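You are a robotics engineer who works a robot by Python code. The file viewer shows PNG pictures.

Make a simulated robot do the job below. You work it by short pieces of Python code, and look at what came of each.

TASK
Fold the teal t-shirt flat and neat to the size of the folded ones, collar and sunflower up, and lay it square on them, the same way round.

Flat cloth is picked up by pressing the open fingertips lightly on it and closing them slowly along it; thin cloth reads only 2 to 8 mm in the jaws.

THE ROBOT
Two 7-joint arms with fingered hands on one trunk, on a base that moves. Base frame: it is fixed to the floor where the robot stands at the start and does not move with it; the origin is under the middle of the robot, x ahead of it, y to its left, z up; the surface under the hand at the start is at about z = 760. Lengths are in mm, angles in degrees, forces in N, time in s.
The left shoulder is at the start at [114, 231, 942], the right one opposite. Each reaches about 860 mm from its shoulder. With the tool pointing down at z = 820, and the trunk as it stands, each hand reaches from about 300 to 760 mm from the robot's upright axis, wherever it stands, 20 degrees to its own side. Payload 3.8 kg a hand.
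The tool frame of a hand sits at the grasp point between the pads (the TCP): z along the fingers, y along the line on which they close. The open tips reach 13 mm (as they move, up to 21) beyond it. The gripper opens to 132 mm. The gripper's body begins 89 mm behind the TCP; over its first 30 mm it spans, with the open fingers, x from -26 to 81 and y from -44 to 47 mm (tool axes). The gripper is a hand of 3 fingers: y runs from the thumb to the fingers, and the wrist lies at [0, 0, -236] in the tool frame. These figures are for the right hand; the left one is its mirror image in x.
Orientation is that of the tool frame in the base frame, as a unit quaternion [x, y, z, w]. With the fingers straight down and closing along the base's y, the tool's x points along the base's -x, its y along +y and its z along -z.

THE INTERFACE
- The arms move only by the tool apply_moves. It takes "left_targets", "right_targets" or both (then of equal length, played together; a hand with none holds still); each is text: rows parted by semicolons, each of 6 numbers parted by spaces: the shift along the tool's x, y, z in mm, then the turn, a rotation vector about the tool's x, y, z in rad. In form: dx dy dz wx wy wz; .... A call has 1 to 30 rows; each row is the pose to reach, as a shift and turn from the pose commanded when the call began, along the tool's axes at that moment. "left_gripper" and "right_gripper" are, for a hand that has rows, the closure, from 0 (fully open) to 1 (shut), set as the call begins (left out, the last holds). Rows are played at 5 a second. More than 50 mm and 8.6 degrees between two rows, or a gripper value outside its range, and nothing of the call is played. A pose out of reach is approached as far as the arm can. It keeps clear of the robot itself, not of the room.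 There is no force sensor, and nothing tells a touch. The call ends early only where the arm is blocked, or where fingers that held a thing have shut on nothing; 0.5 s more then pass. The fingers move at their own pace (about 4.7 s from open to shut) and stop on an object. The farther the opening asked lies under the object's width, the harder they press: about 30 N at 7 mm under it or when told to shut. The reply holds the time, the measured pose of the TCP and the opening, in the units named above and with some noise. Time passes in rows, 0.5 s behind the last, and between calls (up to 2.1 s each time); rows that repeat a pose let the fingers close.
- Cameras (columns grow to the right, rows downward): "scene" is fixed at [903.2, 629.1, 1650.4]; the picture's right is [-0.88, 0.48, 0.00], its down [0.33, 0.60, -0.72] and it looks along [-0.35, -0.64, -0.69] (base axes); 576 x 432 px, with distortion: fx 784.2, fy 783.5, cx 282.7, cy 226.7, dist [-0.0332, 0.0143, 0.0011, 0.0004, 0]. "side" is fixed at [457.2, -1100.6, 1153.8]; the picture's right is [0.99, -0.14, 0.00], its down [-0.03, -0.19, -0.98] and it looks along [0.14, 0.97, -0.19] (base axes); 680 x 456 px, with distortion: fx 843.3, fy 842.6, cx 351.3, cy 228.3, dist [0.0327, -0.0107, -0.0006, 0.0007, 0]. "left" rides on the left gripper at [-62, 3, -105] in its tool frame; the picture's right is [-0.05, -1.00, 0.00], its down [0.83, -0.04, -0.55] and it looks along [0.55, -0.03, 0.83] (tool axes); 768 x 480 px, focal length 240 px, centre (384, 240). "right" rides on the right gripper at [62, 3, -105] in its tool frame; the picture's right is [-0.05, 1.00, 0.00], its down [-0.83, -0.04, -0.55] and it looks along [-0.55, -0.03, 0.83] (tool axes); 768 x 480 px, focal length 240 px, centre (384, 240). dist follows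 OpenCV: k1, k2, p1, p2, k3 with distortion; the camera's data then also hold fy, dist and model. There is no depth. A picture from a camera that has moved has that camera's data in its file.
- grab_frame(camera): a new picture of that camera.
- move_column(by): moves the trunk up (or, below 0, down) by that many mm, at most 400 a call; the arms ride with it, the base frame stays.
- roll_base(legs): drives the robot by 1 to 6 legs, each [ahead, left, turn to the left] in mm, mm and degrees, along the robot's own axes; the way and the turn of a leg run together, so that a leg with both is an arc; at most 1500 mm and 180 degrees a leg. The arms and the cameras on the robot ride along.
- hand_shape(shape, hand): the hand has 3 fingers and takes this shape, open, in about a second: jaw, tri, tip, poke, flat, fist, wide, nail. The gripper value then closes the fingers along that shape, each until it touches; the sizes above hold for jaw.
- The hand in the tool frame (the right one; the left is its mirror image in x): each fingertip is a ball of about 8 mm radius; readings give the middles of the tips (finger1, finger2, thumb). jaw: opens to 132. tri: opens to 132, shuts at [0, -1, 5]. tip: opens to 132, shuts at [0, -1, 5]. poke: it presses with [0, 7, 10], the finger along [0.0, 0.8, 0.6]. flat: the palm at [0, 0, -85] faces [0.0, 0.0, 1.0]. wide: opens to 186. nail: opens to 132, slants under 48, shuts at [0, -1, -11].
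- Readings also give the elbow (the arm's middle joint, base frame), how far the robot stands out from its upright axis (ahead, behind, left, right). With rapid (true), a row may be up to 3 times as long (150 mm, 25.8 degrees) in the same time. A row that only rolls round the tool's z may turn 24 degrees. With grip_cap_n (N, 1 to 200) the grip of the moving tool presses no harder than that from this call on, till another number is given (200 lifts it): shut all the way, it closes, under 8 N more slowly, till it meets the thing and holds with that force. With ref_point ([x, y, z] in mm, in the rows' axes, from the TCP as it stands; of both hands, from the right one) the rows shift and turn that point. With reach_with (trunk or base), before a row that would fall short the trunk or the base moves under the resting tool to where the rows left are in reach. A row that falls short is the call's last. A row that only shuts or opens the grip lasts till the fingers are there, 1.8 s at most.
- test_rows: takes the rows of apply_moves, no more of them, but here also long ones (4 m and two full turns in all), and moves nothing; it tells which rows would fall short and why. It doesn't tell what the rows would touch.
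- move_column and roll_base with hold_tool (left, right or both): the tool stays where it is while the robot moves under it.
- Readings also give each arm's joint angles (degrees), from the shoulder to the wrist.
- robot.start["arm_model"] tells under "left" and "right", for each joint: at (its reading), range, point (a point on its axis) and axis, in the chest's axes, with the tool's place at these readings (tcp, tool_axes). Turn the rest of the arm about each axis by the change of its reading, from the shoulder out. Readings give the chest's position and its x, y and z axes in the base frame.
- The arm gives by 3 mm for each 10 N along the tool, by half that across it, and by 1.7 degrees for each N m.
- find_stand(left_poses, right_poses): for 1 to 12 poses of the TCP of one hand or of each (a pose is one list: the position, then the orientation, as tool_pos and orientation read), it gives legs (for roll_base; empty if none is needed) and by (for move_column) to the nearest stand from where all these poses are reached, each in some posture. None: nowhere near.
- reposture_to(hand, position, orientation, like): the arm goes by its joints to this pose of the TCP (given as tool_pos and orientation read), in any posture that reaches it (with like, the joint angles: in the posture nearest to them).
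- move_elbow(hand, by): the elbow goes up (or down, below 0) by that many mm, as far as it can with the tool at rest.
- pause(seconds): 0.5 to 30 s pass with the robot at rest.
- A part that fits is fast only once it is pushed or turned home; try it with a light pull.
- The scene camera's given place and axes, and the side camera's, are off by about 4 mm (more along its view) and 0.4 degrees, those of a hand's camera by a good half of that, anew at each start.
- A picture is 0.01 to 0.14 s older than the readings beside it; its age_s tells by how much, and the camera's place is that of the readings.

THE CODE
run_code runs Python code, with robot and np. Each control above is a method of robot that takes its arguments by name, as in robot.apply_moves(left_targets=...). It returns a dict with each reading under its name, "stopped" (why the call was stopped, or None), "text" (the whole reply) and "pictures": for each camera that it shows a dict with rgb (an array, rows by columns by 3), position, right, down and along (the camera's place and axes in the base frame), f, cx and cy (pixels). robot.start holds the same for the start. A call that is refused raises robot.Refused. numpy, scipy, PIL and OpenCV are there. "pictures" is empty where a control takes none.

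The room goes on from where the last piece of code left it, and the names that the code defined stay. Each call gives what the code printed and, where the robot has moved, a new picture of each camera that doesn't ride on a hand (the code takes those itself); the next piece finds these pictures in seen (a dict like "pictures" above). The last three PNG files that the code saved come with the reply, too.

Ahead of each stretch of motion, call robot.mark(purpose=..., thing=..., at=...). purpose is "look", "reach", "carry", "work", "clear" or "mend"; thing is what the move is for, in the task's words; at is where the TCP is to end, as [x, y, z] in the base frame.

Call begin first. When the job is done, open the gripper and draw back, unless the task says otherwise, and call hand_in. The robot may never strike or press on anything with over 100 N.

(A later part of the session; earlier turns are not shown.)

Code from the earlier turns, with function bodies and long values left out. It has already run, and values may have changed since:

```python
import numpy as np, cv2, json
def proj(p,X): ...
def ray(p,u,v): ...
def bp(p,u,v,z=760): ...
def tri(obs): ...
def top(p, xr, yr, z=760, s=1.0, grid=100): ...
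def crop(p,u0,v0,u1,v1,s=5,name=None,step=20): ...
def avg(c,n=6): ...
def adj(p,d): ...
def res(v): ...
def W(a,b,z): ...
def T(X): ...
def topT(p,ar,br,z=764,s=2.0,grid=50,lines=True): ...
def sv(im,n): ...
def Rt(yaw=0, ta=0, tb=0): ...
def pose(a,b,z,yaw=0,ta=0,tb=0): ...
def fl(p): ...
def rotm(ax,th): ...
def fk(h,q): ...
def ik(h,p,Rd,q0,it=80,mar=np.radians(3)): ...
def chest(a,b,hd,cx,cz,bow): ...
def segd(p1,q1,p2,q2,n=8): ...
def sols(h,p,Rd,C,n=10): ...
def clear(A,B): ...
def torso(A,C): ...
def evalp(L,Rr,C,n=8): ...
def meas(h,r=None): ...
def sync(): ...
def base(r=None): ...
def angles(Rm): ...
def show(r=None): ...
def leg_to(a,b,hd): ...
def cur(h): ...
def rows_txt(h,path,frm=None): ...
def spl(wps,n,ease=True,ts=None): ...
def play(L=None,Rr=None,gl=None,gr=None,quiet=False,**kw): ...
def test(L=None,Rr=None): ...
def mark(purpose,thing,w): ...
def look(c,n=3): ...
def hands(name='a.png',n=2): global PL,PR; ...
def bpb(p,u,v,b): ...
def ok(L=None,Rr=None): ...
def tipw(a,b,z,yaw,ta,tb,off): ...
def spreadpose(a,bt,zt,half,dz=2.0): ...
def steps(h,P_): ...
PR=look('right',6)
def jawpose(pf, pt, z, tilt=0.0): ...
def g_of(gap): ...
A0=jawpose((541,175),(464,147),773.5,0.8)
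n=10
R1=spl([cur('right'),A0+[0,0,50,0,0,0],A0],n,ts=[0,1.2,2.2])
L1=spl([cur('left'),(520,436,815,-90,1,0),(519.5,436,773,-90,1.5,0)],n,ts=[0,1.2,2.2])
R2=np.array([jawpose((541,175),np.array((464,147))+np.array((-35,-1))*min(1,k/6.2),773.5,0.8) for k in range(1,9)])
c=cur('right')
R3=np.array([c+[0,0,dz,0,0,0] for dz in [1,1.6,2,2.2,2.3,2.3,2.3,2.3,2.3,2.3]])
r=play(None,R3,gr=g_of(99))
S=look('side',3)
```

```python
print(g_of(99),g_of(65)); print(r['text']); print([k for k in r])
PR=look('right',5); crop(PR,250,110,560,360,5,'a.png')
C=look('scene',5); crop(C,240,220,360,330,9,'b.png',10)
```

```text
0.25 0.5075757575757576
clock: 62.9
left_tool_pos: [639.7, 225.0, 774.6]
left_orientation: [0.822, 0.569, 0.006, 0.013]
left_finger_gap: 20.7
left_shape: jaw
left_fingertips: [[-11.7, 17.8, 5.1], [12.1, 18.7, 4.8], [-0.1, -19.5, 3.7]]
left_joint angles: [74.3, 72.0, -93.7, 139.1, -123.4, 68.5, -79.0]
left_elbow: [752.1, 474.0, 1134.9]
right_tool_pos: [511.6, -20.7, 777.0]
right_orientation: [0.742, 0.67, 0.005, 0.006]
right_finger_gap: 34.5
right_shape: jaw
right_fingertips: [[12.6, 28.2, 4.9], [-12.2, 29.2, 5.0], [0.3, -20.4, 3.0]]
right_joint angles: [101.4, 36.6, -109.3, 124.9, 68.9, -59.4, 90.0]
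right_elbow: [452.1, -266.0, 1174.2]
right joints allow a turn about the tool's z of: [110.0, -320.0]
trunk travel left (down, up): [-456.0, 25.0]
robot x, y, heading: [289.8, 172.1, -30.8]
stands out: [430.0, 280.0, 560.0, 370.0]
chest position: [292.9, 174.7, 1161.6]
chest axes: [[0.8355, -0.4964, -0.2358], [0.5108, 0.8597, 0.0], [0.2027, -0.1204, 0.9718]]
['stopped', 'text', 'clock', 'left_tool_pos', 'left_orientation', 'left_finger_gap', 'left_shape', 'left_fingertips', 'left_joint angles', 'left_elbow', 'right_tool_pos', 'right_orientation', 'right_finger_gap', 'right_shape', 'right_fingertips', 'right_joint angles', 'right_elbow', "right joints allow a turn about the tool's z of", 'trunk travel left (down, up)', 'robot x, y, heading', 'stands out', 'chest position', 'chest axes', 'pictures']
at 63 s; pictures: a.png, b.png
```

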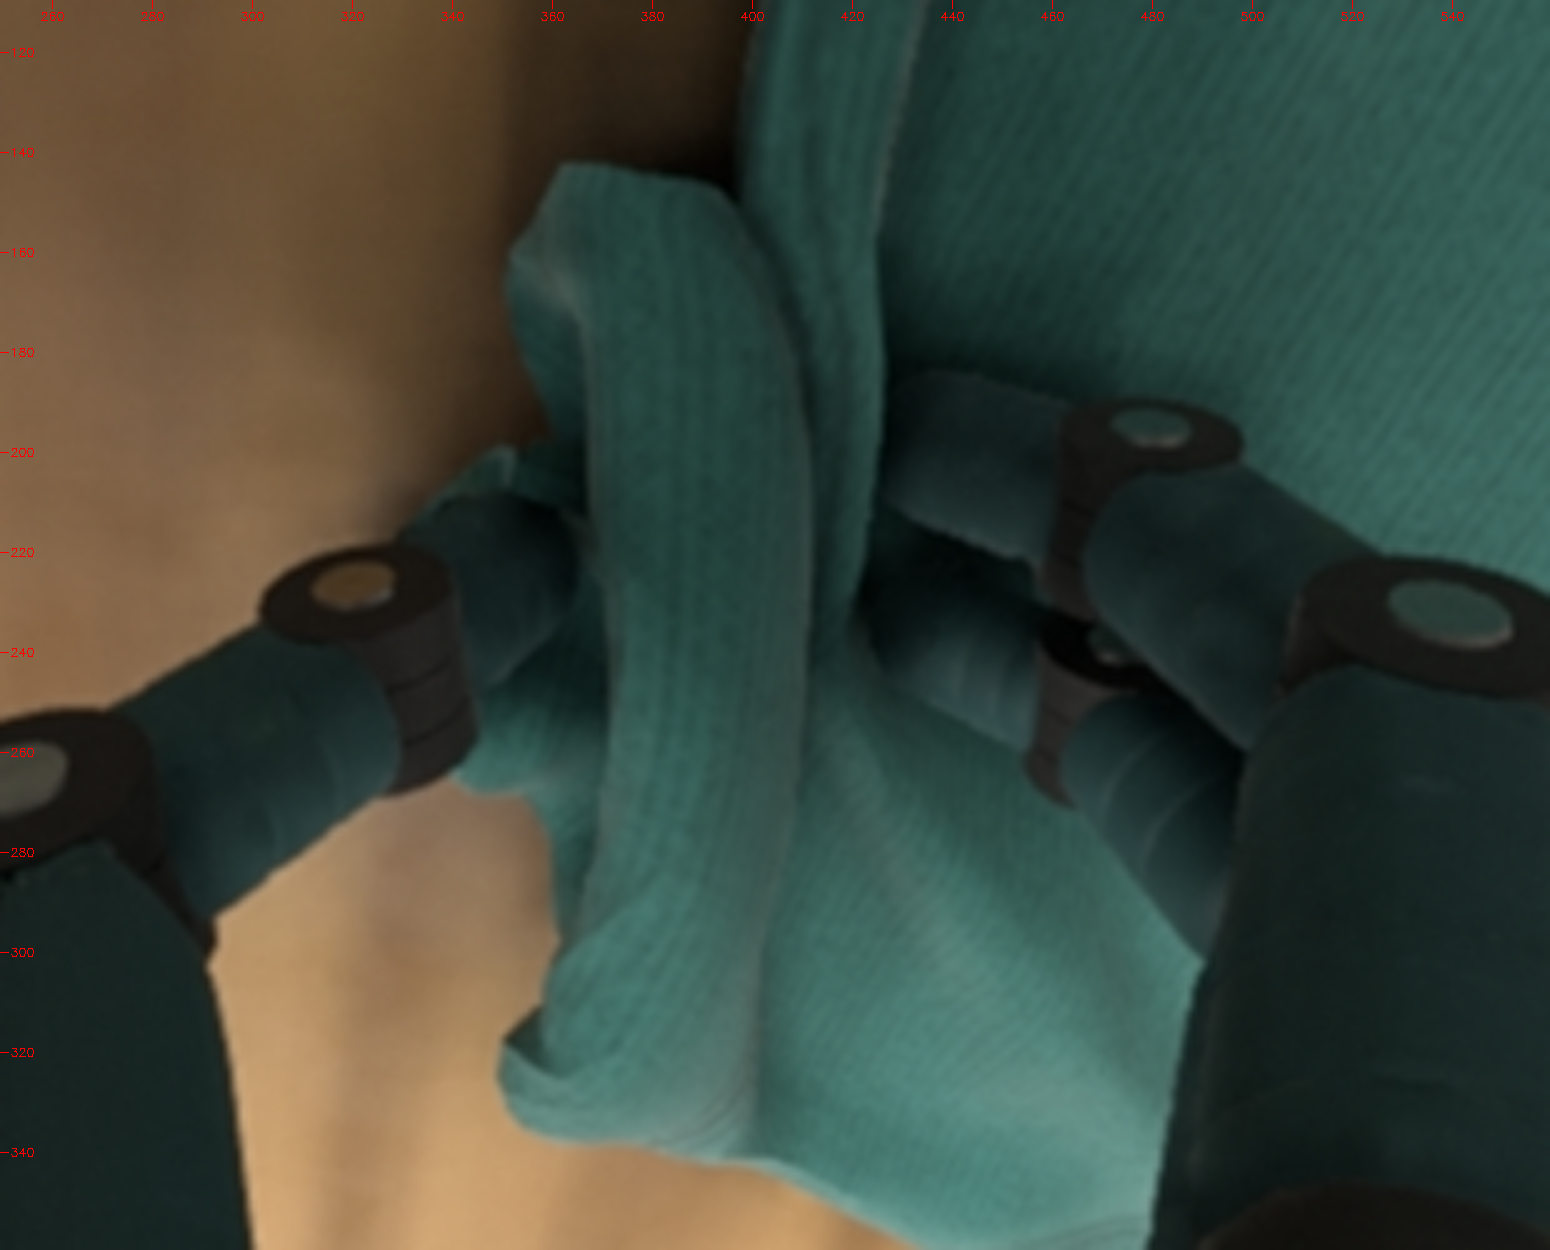

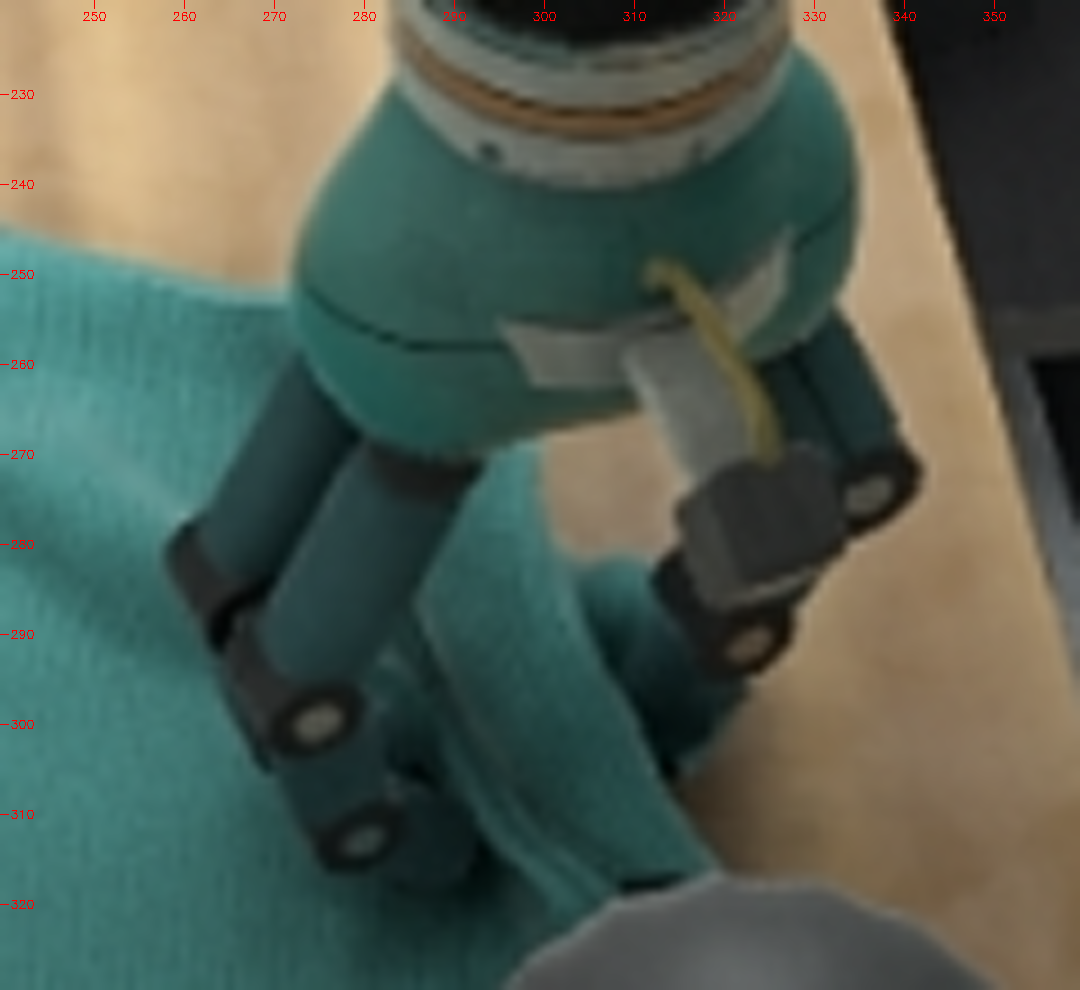

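```python
c=cur('right')
R3=np.array([c+[da,0,dz,0,0,0] for da,dz in [(.5,1),(1,1.6),(1.5,1.8)]+[(2,1.8)]*10])
r=play(None,R3,gr=g_of(100))
hands('a.png'); S=look('side',3); crop(S,200,260,440,420,6,'b.png'); sv(topT(PR,(380,640),(20,280),s=3),'c.png')
```

```text
t 65.8 stopped None base [210.7 263.1 -10.2] chest [ 213.  266. 1162.] bow 13.6 [-456.0, 25.0]
  left [519.9 435.9 774.5] [-89.9   1.7  -0.2] err [ 0.4 -0.1  1.5] gap 21.4 tips [[-12.1, 19.0, 5.3], [12.1, 17.4, 4.8], [-0.1, -19.5, 3.7]] 
     q [74.3, 72.0, -93.7, 139.1, -123.4, 68.5, -79.0] elb [ 537.  708. 1135.]
  right [486.8 159.8 777.9] [-75.4   0.8  -0. ] err [-0.2 -0.7  0.3] gap 78.9 tips [[11.1, 45.1, 5.7], [-12.9, 47.0, 5.4], [0.2, -49.8, 4.6]] 
     q [101.5, 36.8, -109.2, 124.8, 69.5, -59.5, 89.6] elb [ 517.  -91. 1175.]
at 66 s; pictures: scene, side, a.png, b.png, c.png
```

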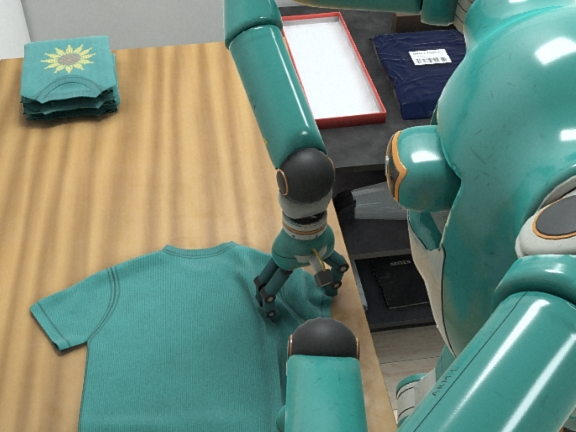

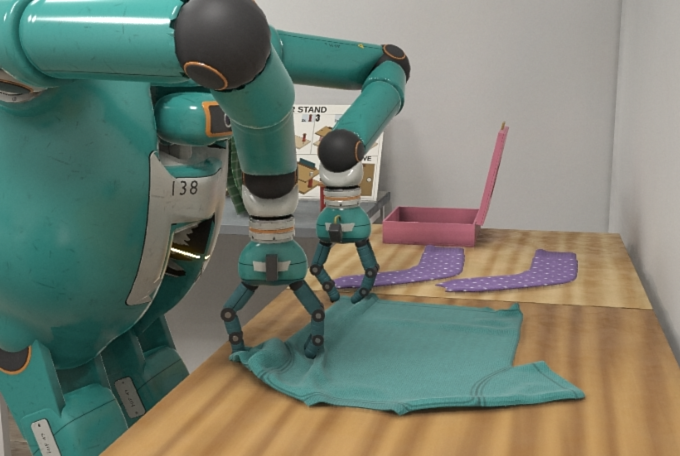

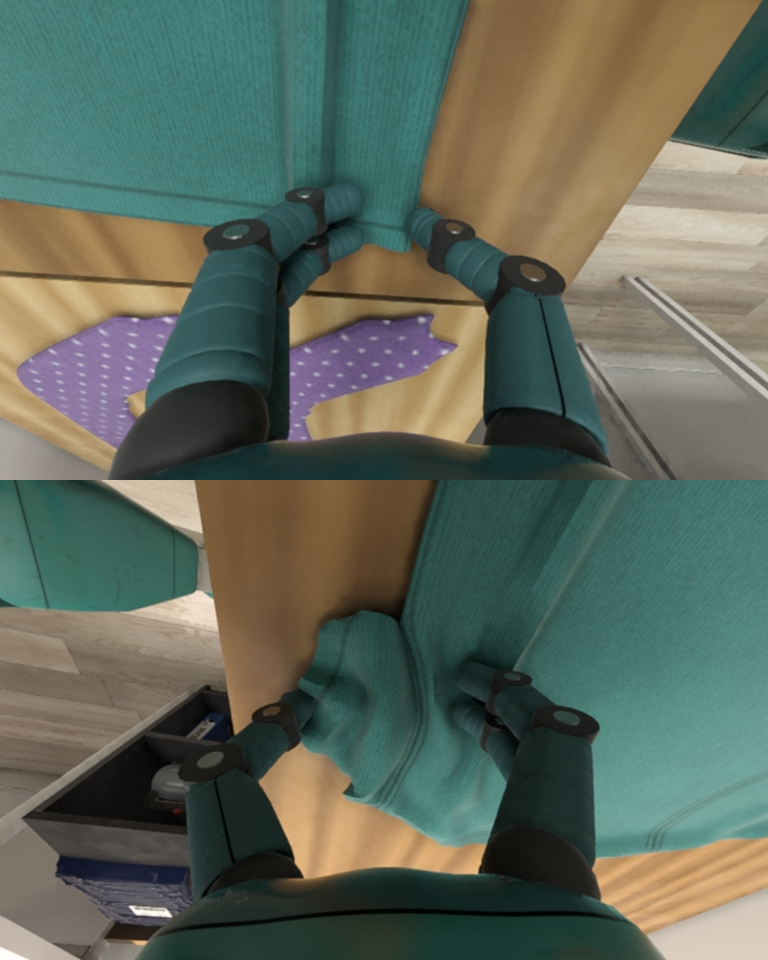

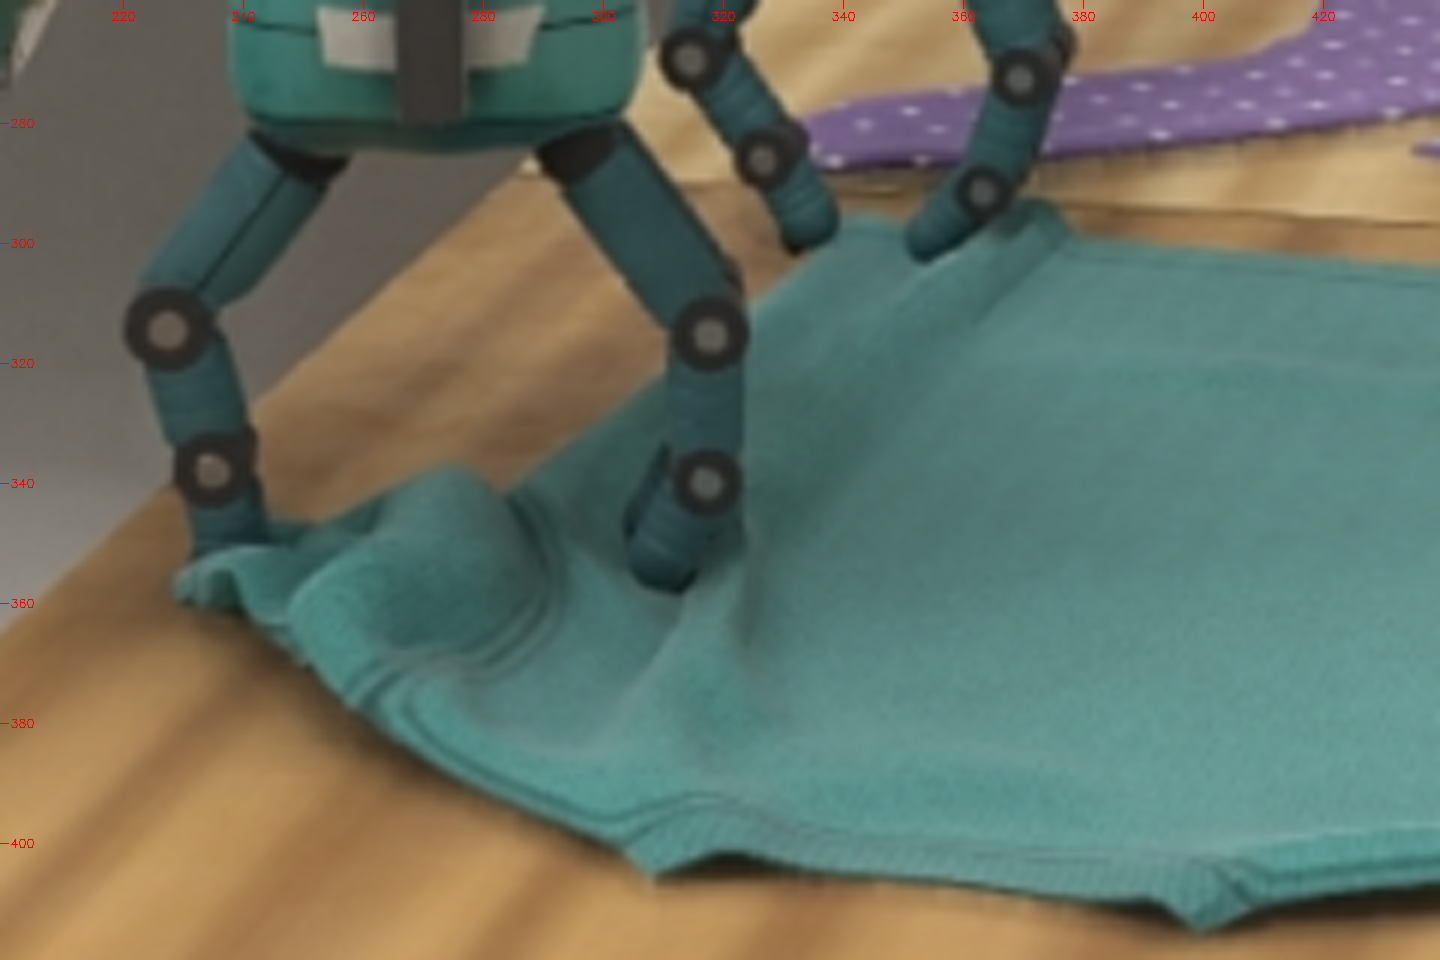

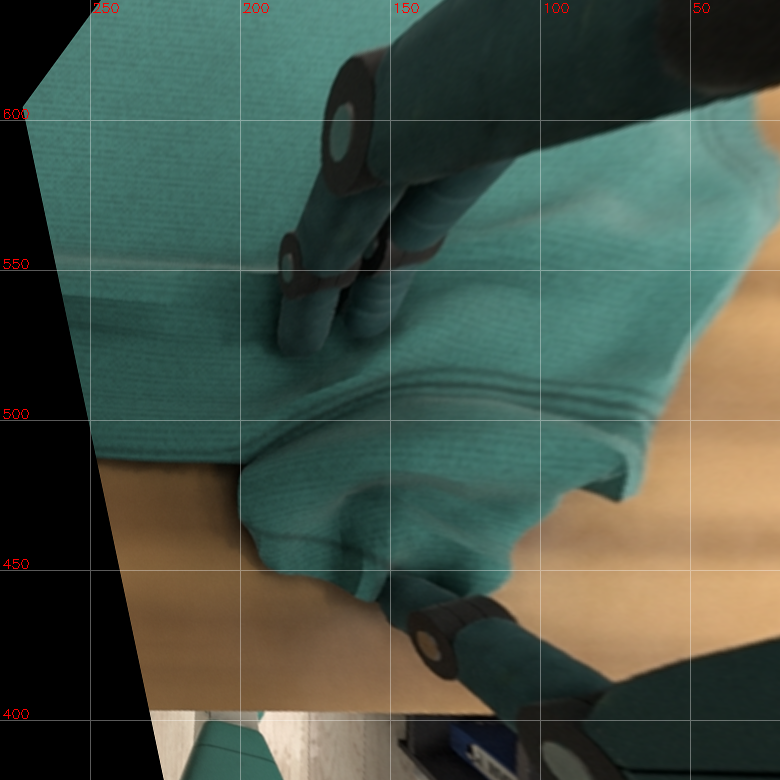

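```python
r=robot.grab_frame(camera='right'); print({k:v for k,v in r.items() if 'gap' in k or 'tips' in k or k=='clock'})
S=look('side',4); C=look('scene',4)
sv(topT(S,(380,940),(-30,500),s=2),'b.png'); sv(topT(C,(380,940),(-30,500),s=2),'c.png')
PR=look('right',5); crop(PR,250,110,560,390,5,'a.png')
```

```text
{}
at 66 s; pictures: b.png, c.png, a.png
```

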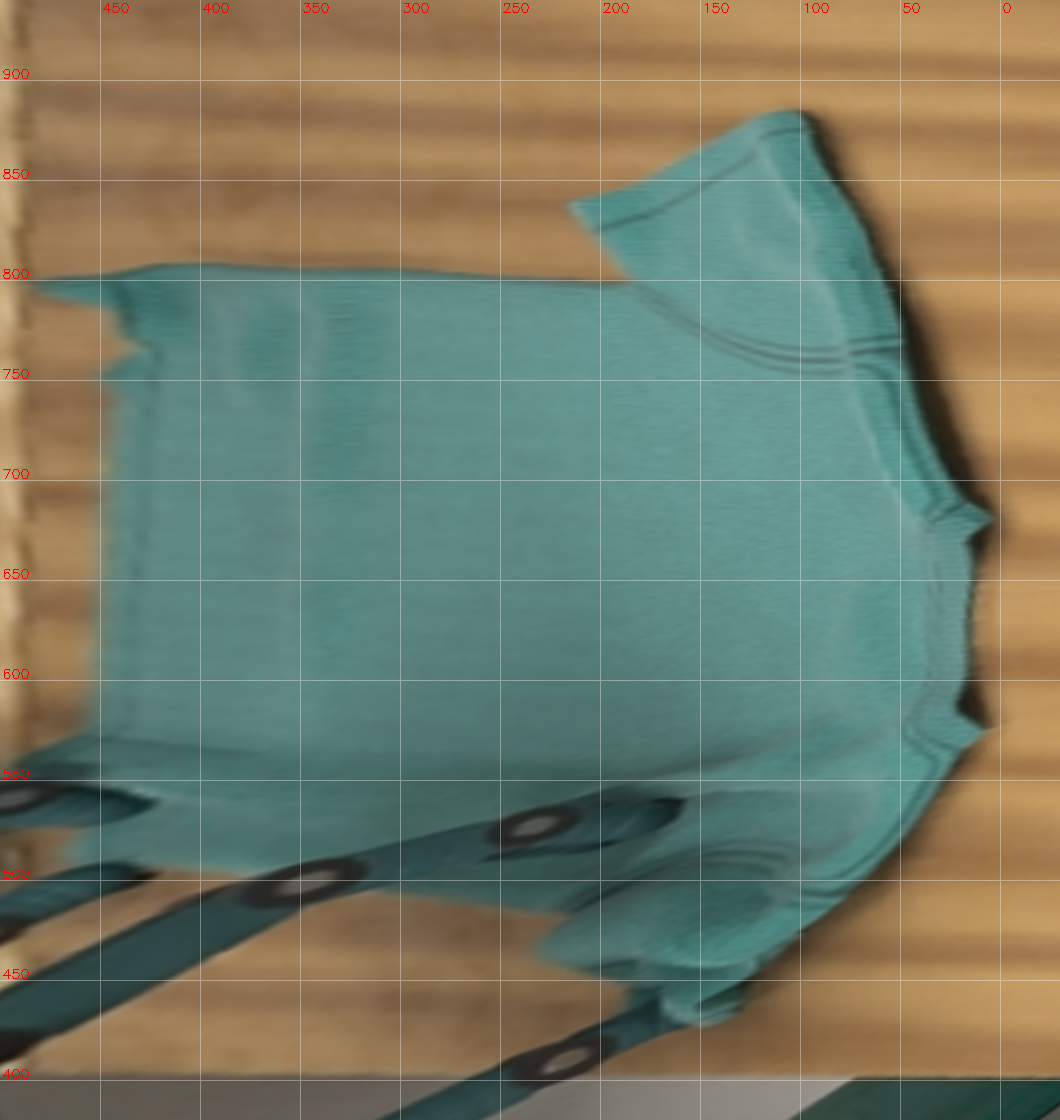

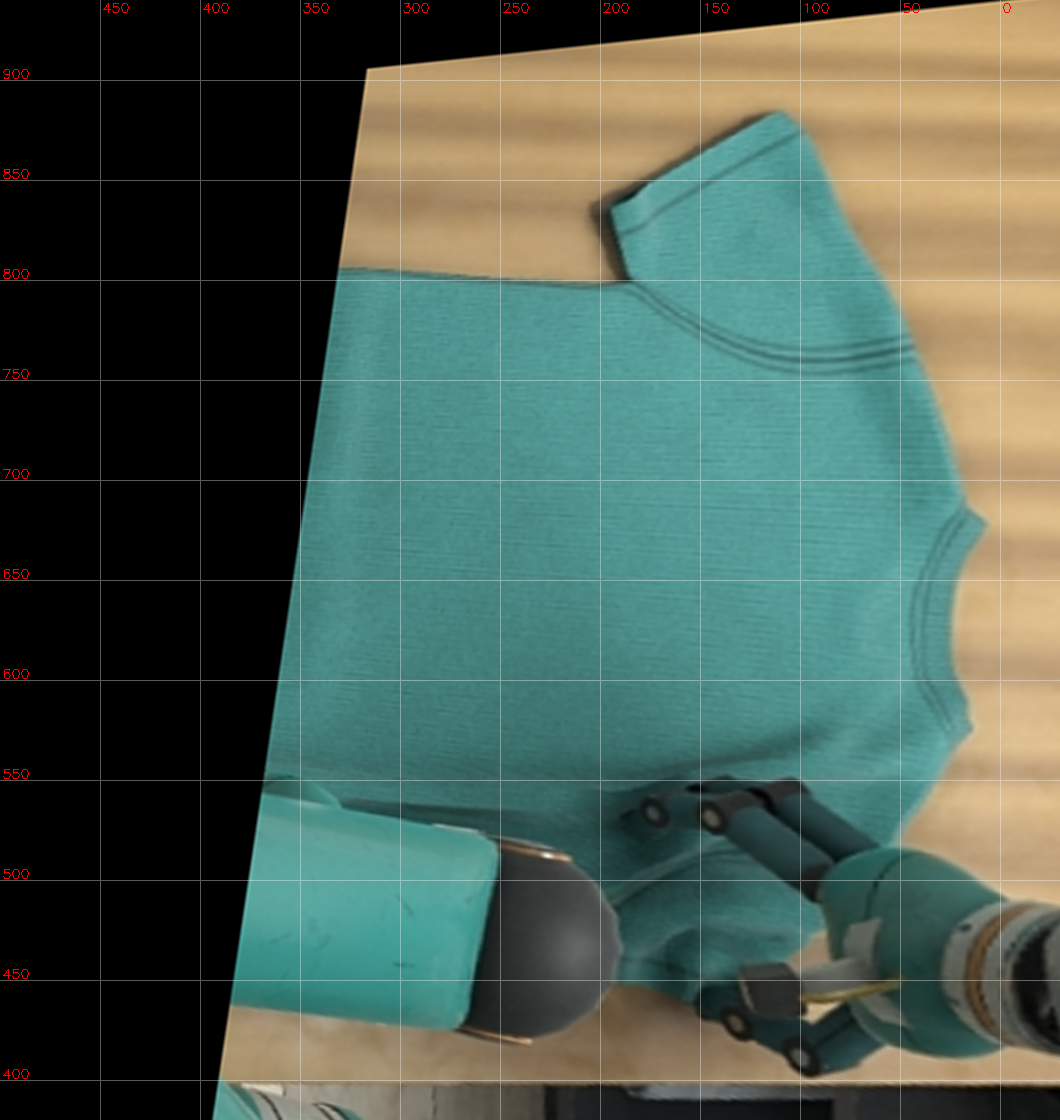

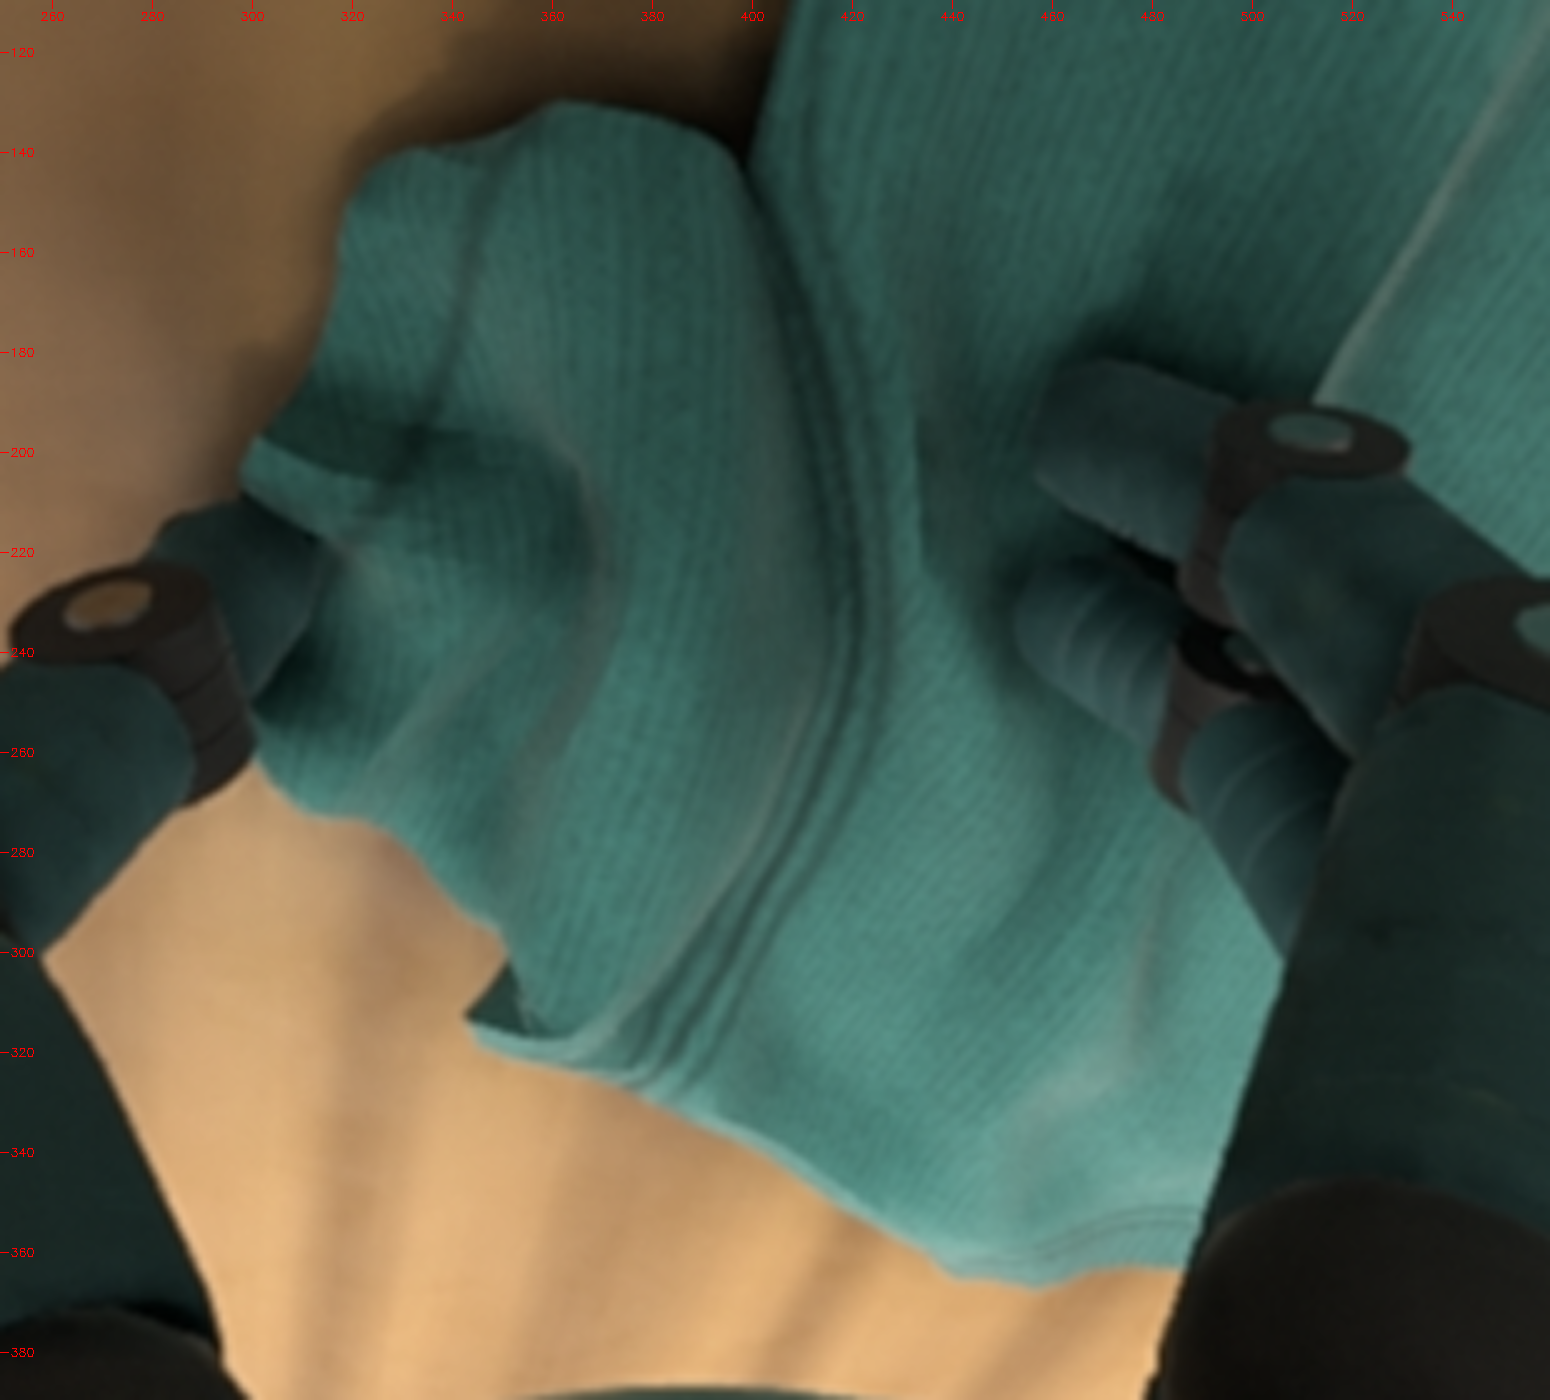

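```python
n=16
TL=(0,-19.5,3.7); TR=(0,-48,4.3)
L1=spl([cur('left'),(524,432,815,-90,2,0),tipw(680,300,850,-90,10,-5,TL),tipw(778,208,805,-90,16,-8,TL),tipw(780,205,769,-90,16,-8,TL)],n,ts=[0,1,2.8,4.4,5.4])
R1=spl([cur('right'),tipw(441,145,793,-76,7,0,TR),tipw(449,139,790,-76,12,0,TR),tipw(450,138,769.5,-76,13,0,TR)],n,ts=[0,1,1.6,3])
L2=spl([L1[-1],tipw(830,205,769,-90,18,-8,TL)],7)
print(steps('left',L1),steps('right',R1))
if ok(np.r_[L1,L2],np.r_[R1,[R1[-1]]*7]):
    mark('mend','draw the teal t-shirt taut',L2[-1])
    play(L1,R1,gr=g_of(79))
    hands('a.png'); S=look('side',3); crop(S,200,260,620,440,4,'b.png')
```

```text
(np.float64(67.3), np.float64(2.8)) (np.float64(5.4), np.float64(2.3))
every row is in reach
Traceback (most recent call last):
  File "code37", line 10, in <module>
    play(L1,R1,gr=g_of(79))
    ~~~~^^^^^^^^^^^^^^^^^^^
  File "code11", line 50, in play
    r=robot.apply_moves(**a); ST['r']=r
Refused: row 6 steps farther than a row can; nothing moved
at 66 s; pictures: scene, side
```

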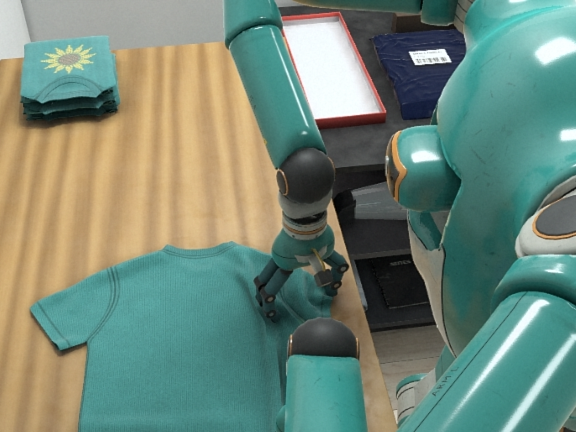

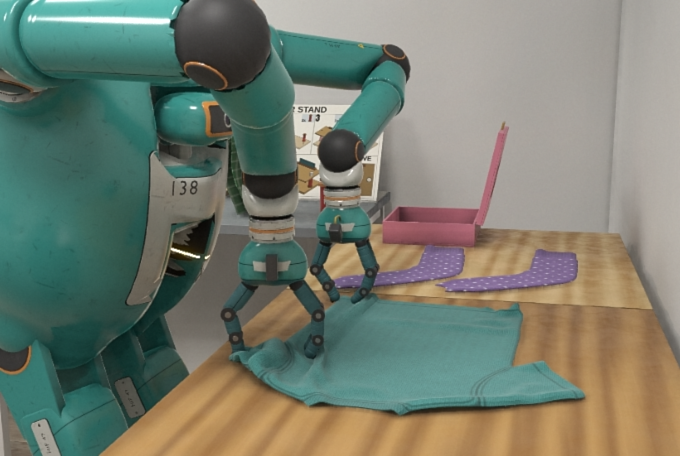

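```python
n=19
L1=spl([cur('left'),(524,432,815,-90,2,0),tipw(680,300,850,-90,10,-5,TL),tipw(778,208,805,-90,16,-8,TL),tipw(780,205,769,-90,16,-8,TL)],n,ts=[0,1,4.2,6.6,7.8])
R1=spl([cur('right'),tipw(441,145,793,-76,7,0,TR),tipw(449,139,790,-76,12,0,TR),tipw(450,138,769.5,-76,13,0,TR)],n,ts=[0,1,1.6,3])
print(steps('left',L1),steps('right',R1))
play(L1,R1,gr=g_of(79))
hands('a.png'); S=look('side',3); crop(S,200,260,620,440,4,'b.png')
```

```text
(np.float64(44.9), np.float64(1.9)) (np.float64(4.5), np.float64(2.0))
t 70.2 stopped None base [210.6 263.  -10.2] chest [ 212.  267. 1162.] bow 13.4 [-456.0, 25.0]
  left [797.5 205.7 779.9] [-90.   16.2  -8. ] err [-0.2 -0.1  2. ] gap 20.5 tips [[-11.7, 18.9, 6.0], [11.8, 19.5, 6.3], [0.4, -18.1, 3.7]] 
     q [87.4, 32.5, -85.4, 73.9, -110.9, 59.3, -102.9] elb [ 613.  494. 1102.]
  right [493.5 149.5 786.5] [-75.9  12.6  -0.2] err [-1.  -0.1  2.3] gap 78.2 tips [[12.1, 47.3, 4.6], [-12.9, 47.0, 5.4], [0.2, -48.7, 4.1]] 
     q [101.0, 37.2, -111.4, 132.7, 51.5, -66.5, 104.1] elb [ 515.  -94. 1173.]
at 70 s; pictures: scene, side, a.png, b.png
```

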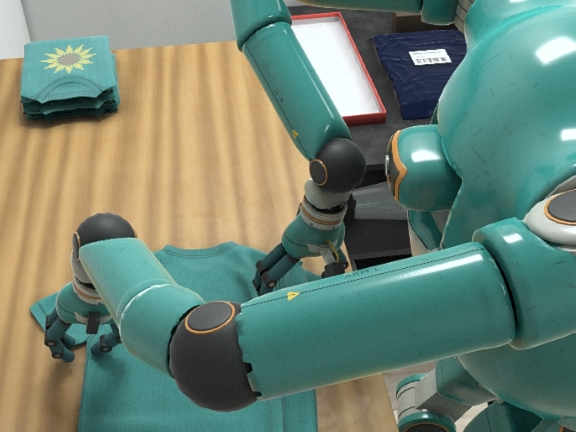

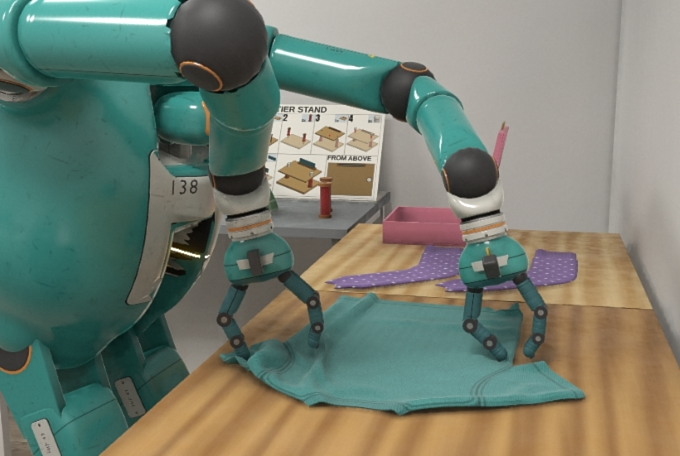

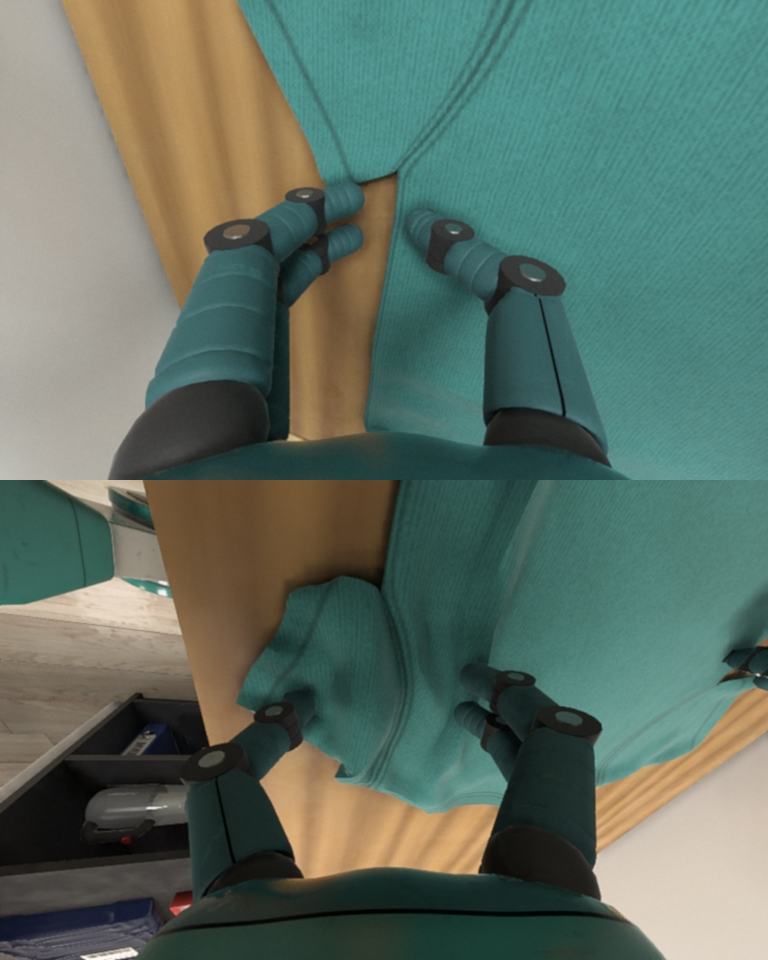

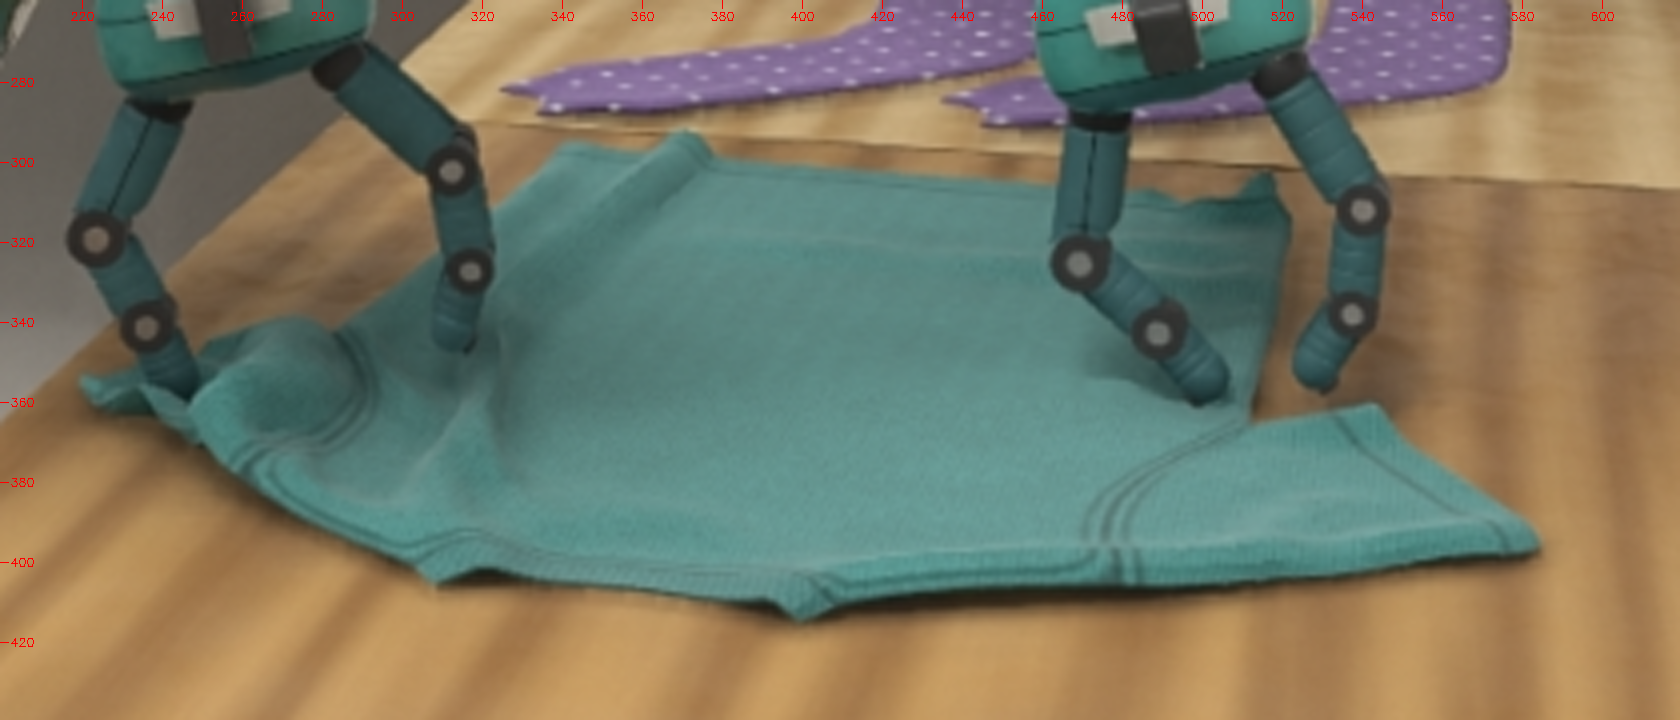

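```python
L2=spl([cur('left'),tipw(785,205,770.4,-90,16,-8,TL),tipw(816,205,770.4,-90,17,-8,TL)],7)
play(L2,None)
hands('a.png'); S=look('side',3); crop(S,200,260,620,440,4,'b.png')
```

```text
t 72.1 stopped None base [210.7 263.1 -10.2] chest [ 212.  267. 1162.] bow 13.5 [-456.0, 25.0]
  left [832.9 205.4 781.2] [-90.   16.9  -8.1] err [-0.7 -0.5  1.6] gap 19.1 tips [[-11.7, 18.9, 6.0], [11.8, 19.5, 6.3], [-0.6, -20.5, 5.6]] 
     q [87.9, 29.5, -84.3, 63.8, -107.7, 57.8, -110.9] elb [ 612.  478. 1099.]
  right [493.8 149.6 786.6] [-75.8  12.4  -0.3] err [-0.6  0.   2.4] gap 78.7 tips [[12.1, 47.3, 4.6], [-12.9, 47.0, 5.4], [0.6, -49.3, 3.4]] 
     q [101.1, 37.2, -111.3, 132.5, 52.0, -66.3, 103.7] elb [ 515.  -94. 1174.]
at 72 s; pictures: scene, side, a.png, b.png
```

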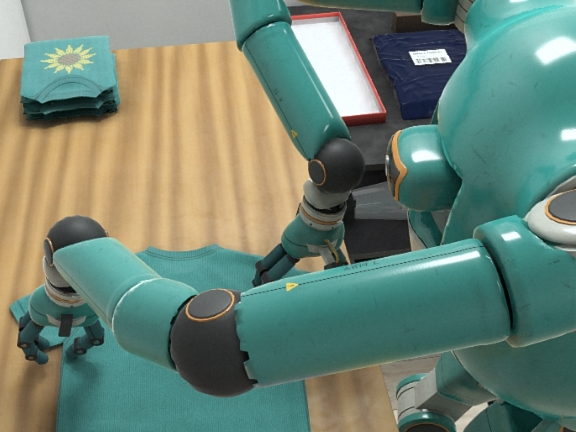

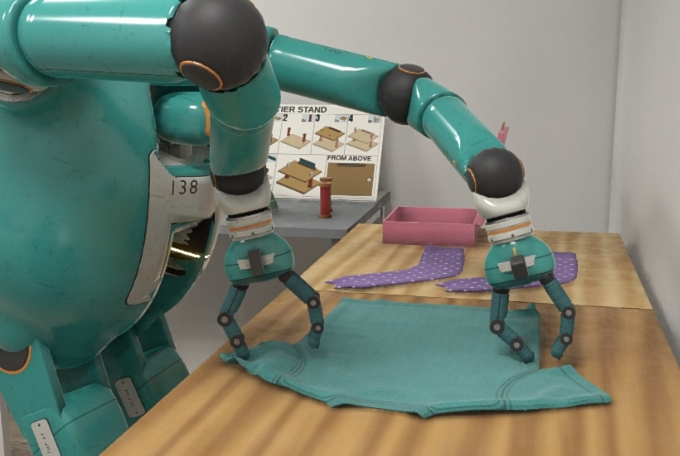

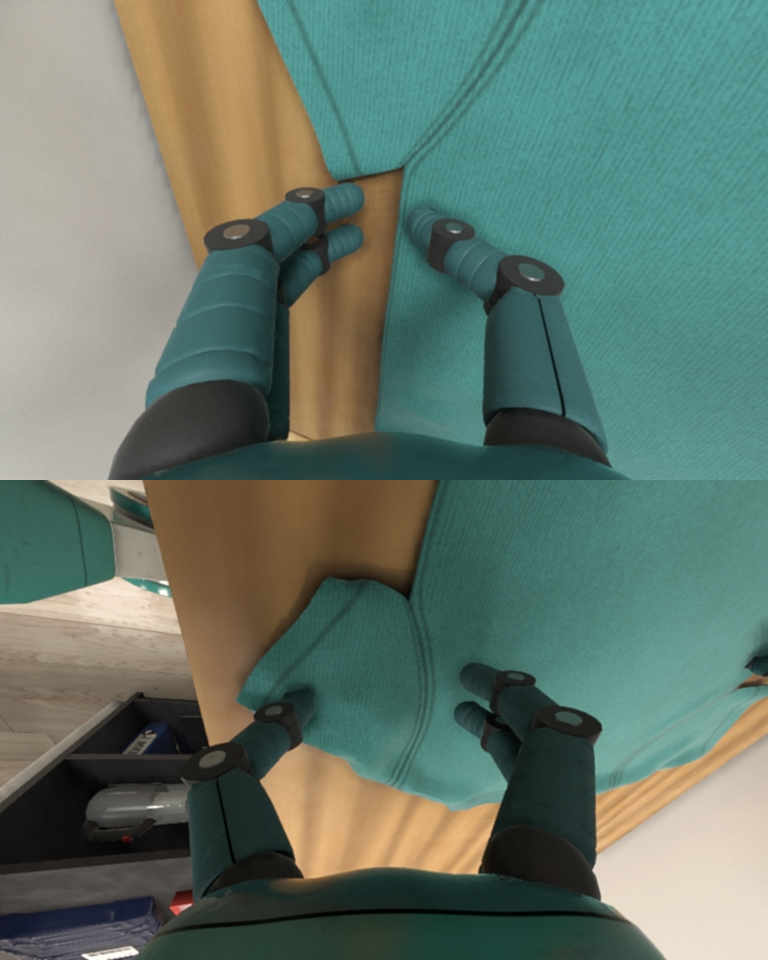

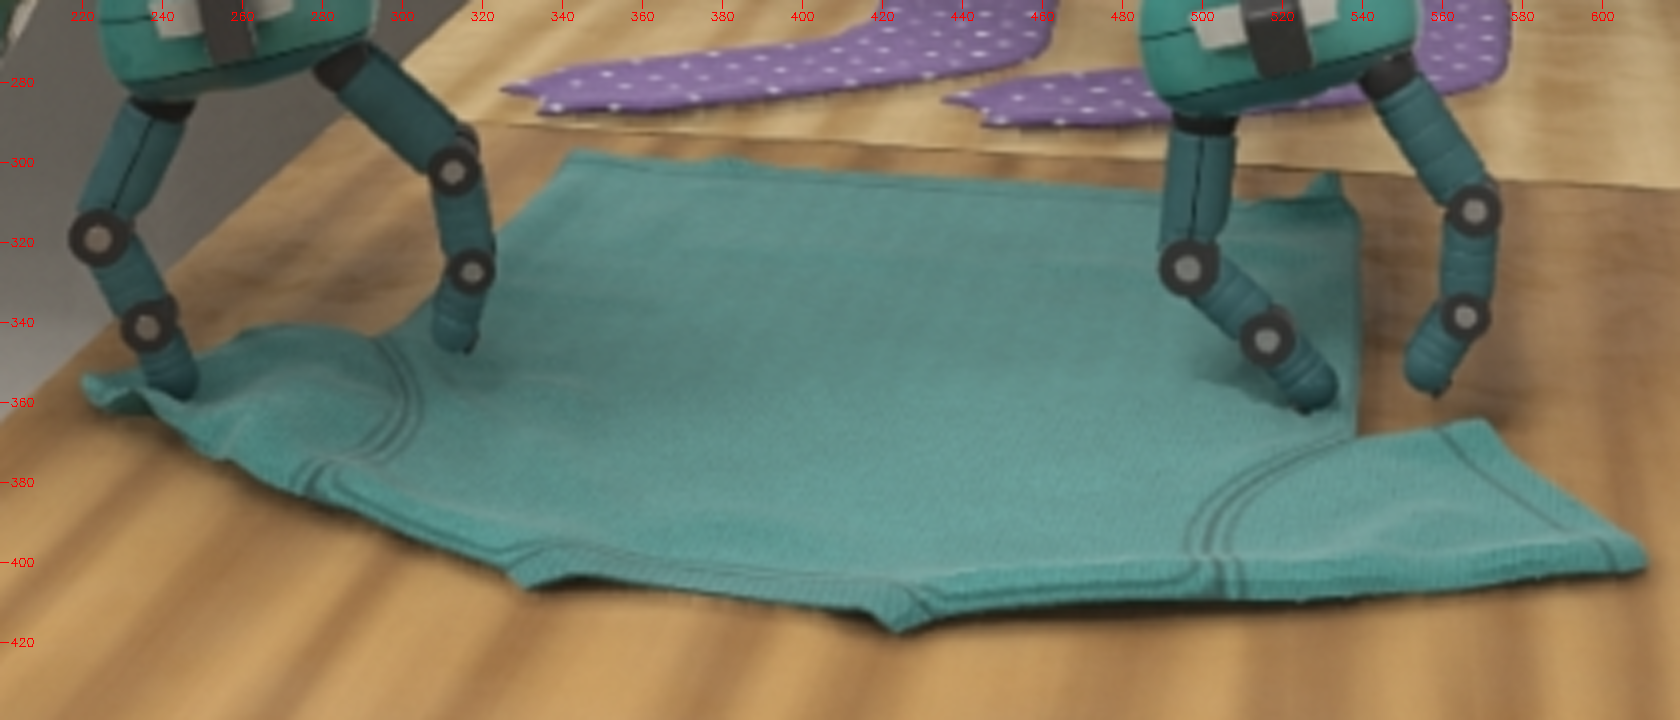

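```python
S=look('side',4); C=look('scene',4); PR=look('right',4)
sv(topT(S,(380,940),(-30,500),s=2),'b.png'); sv(topT(C,(380,940),(-30,500),s=2),'c.png')
sv(topT(PR,(380,640),(20,280),s=3),'a.png')
```

```text
at 72 s; pictures: b.png, c.png, a.png
```

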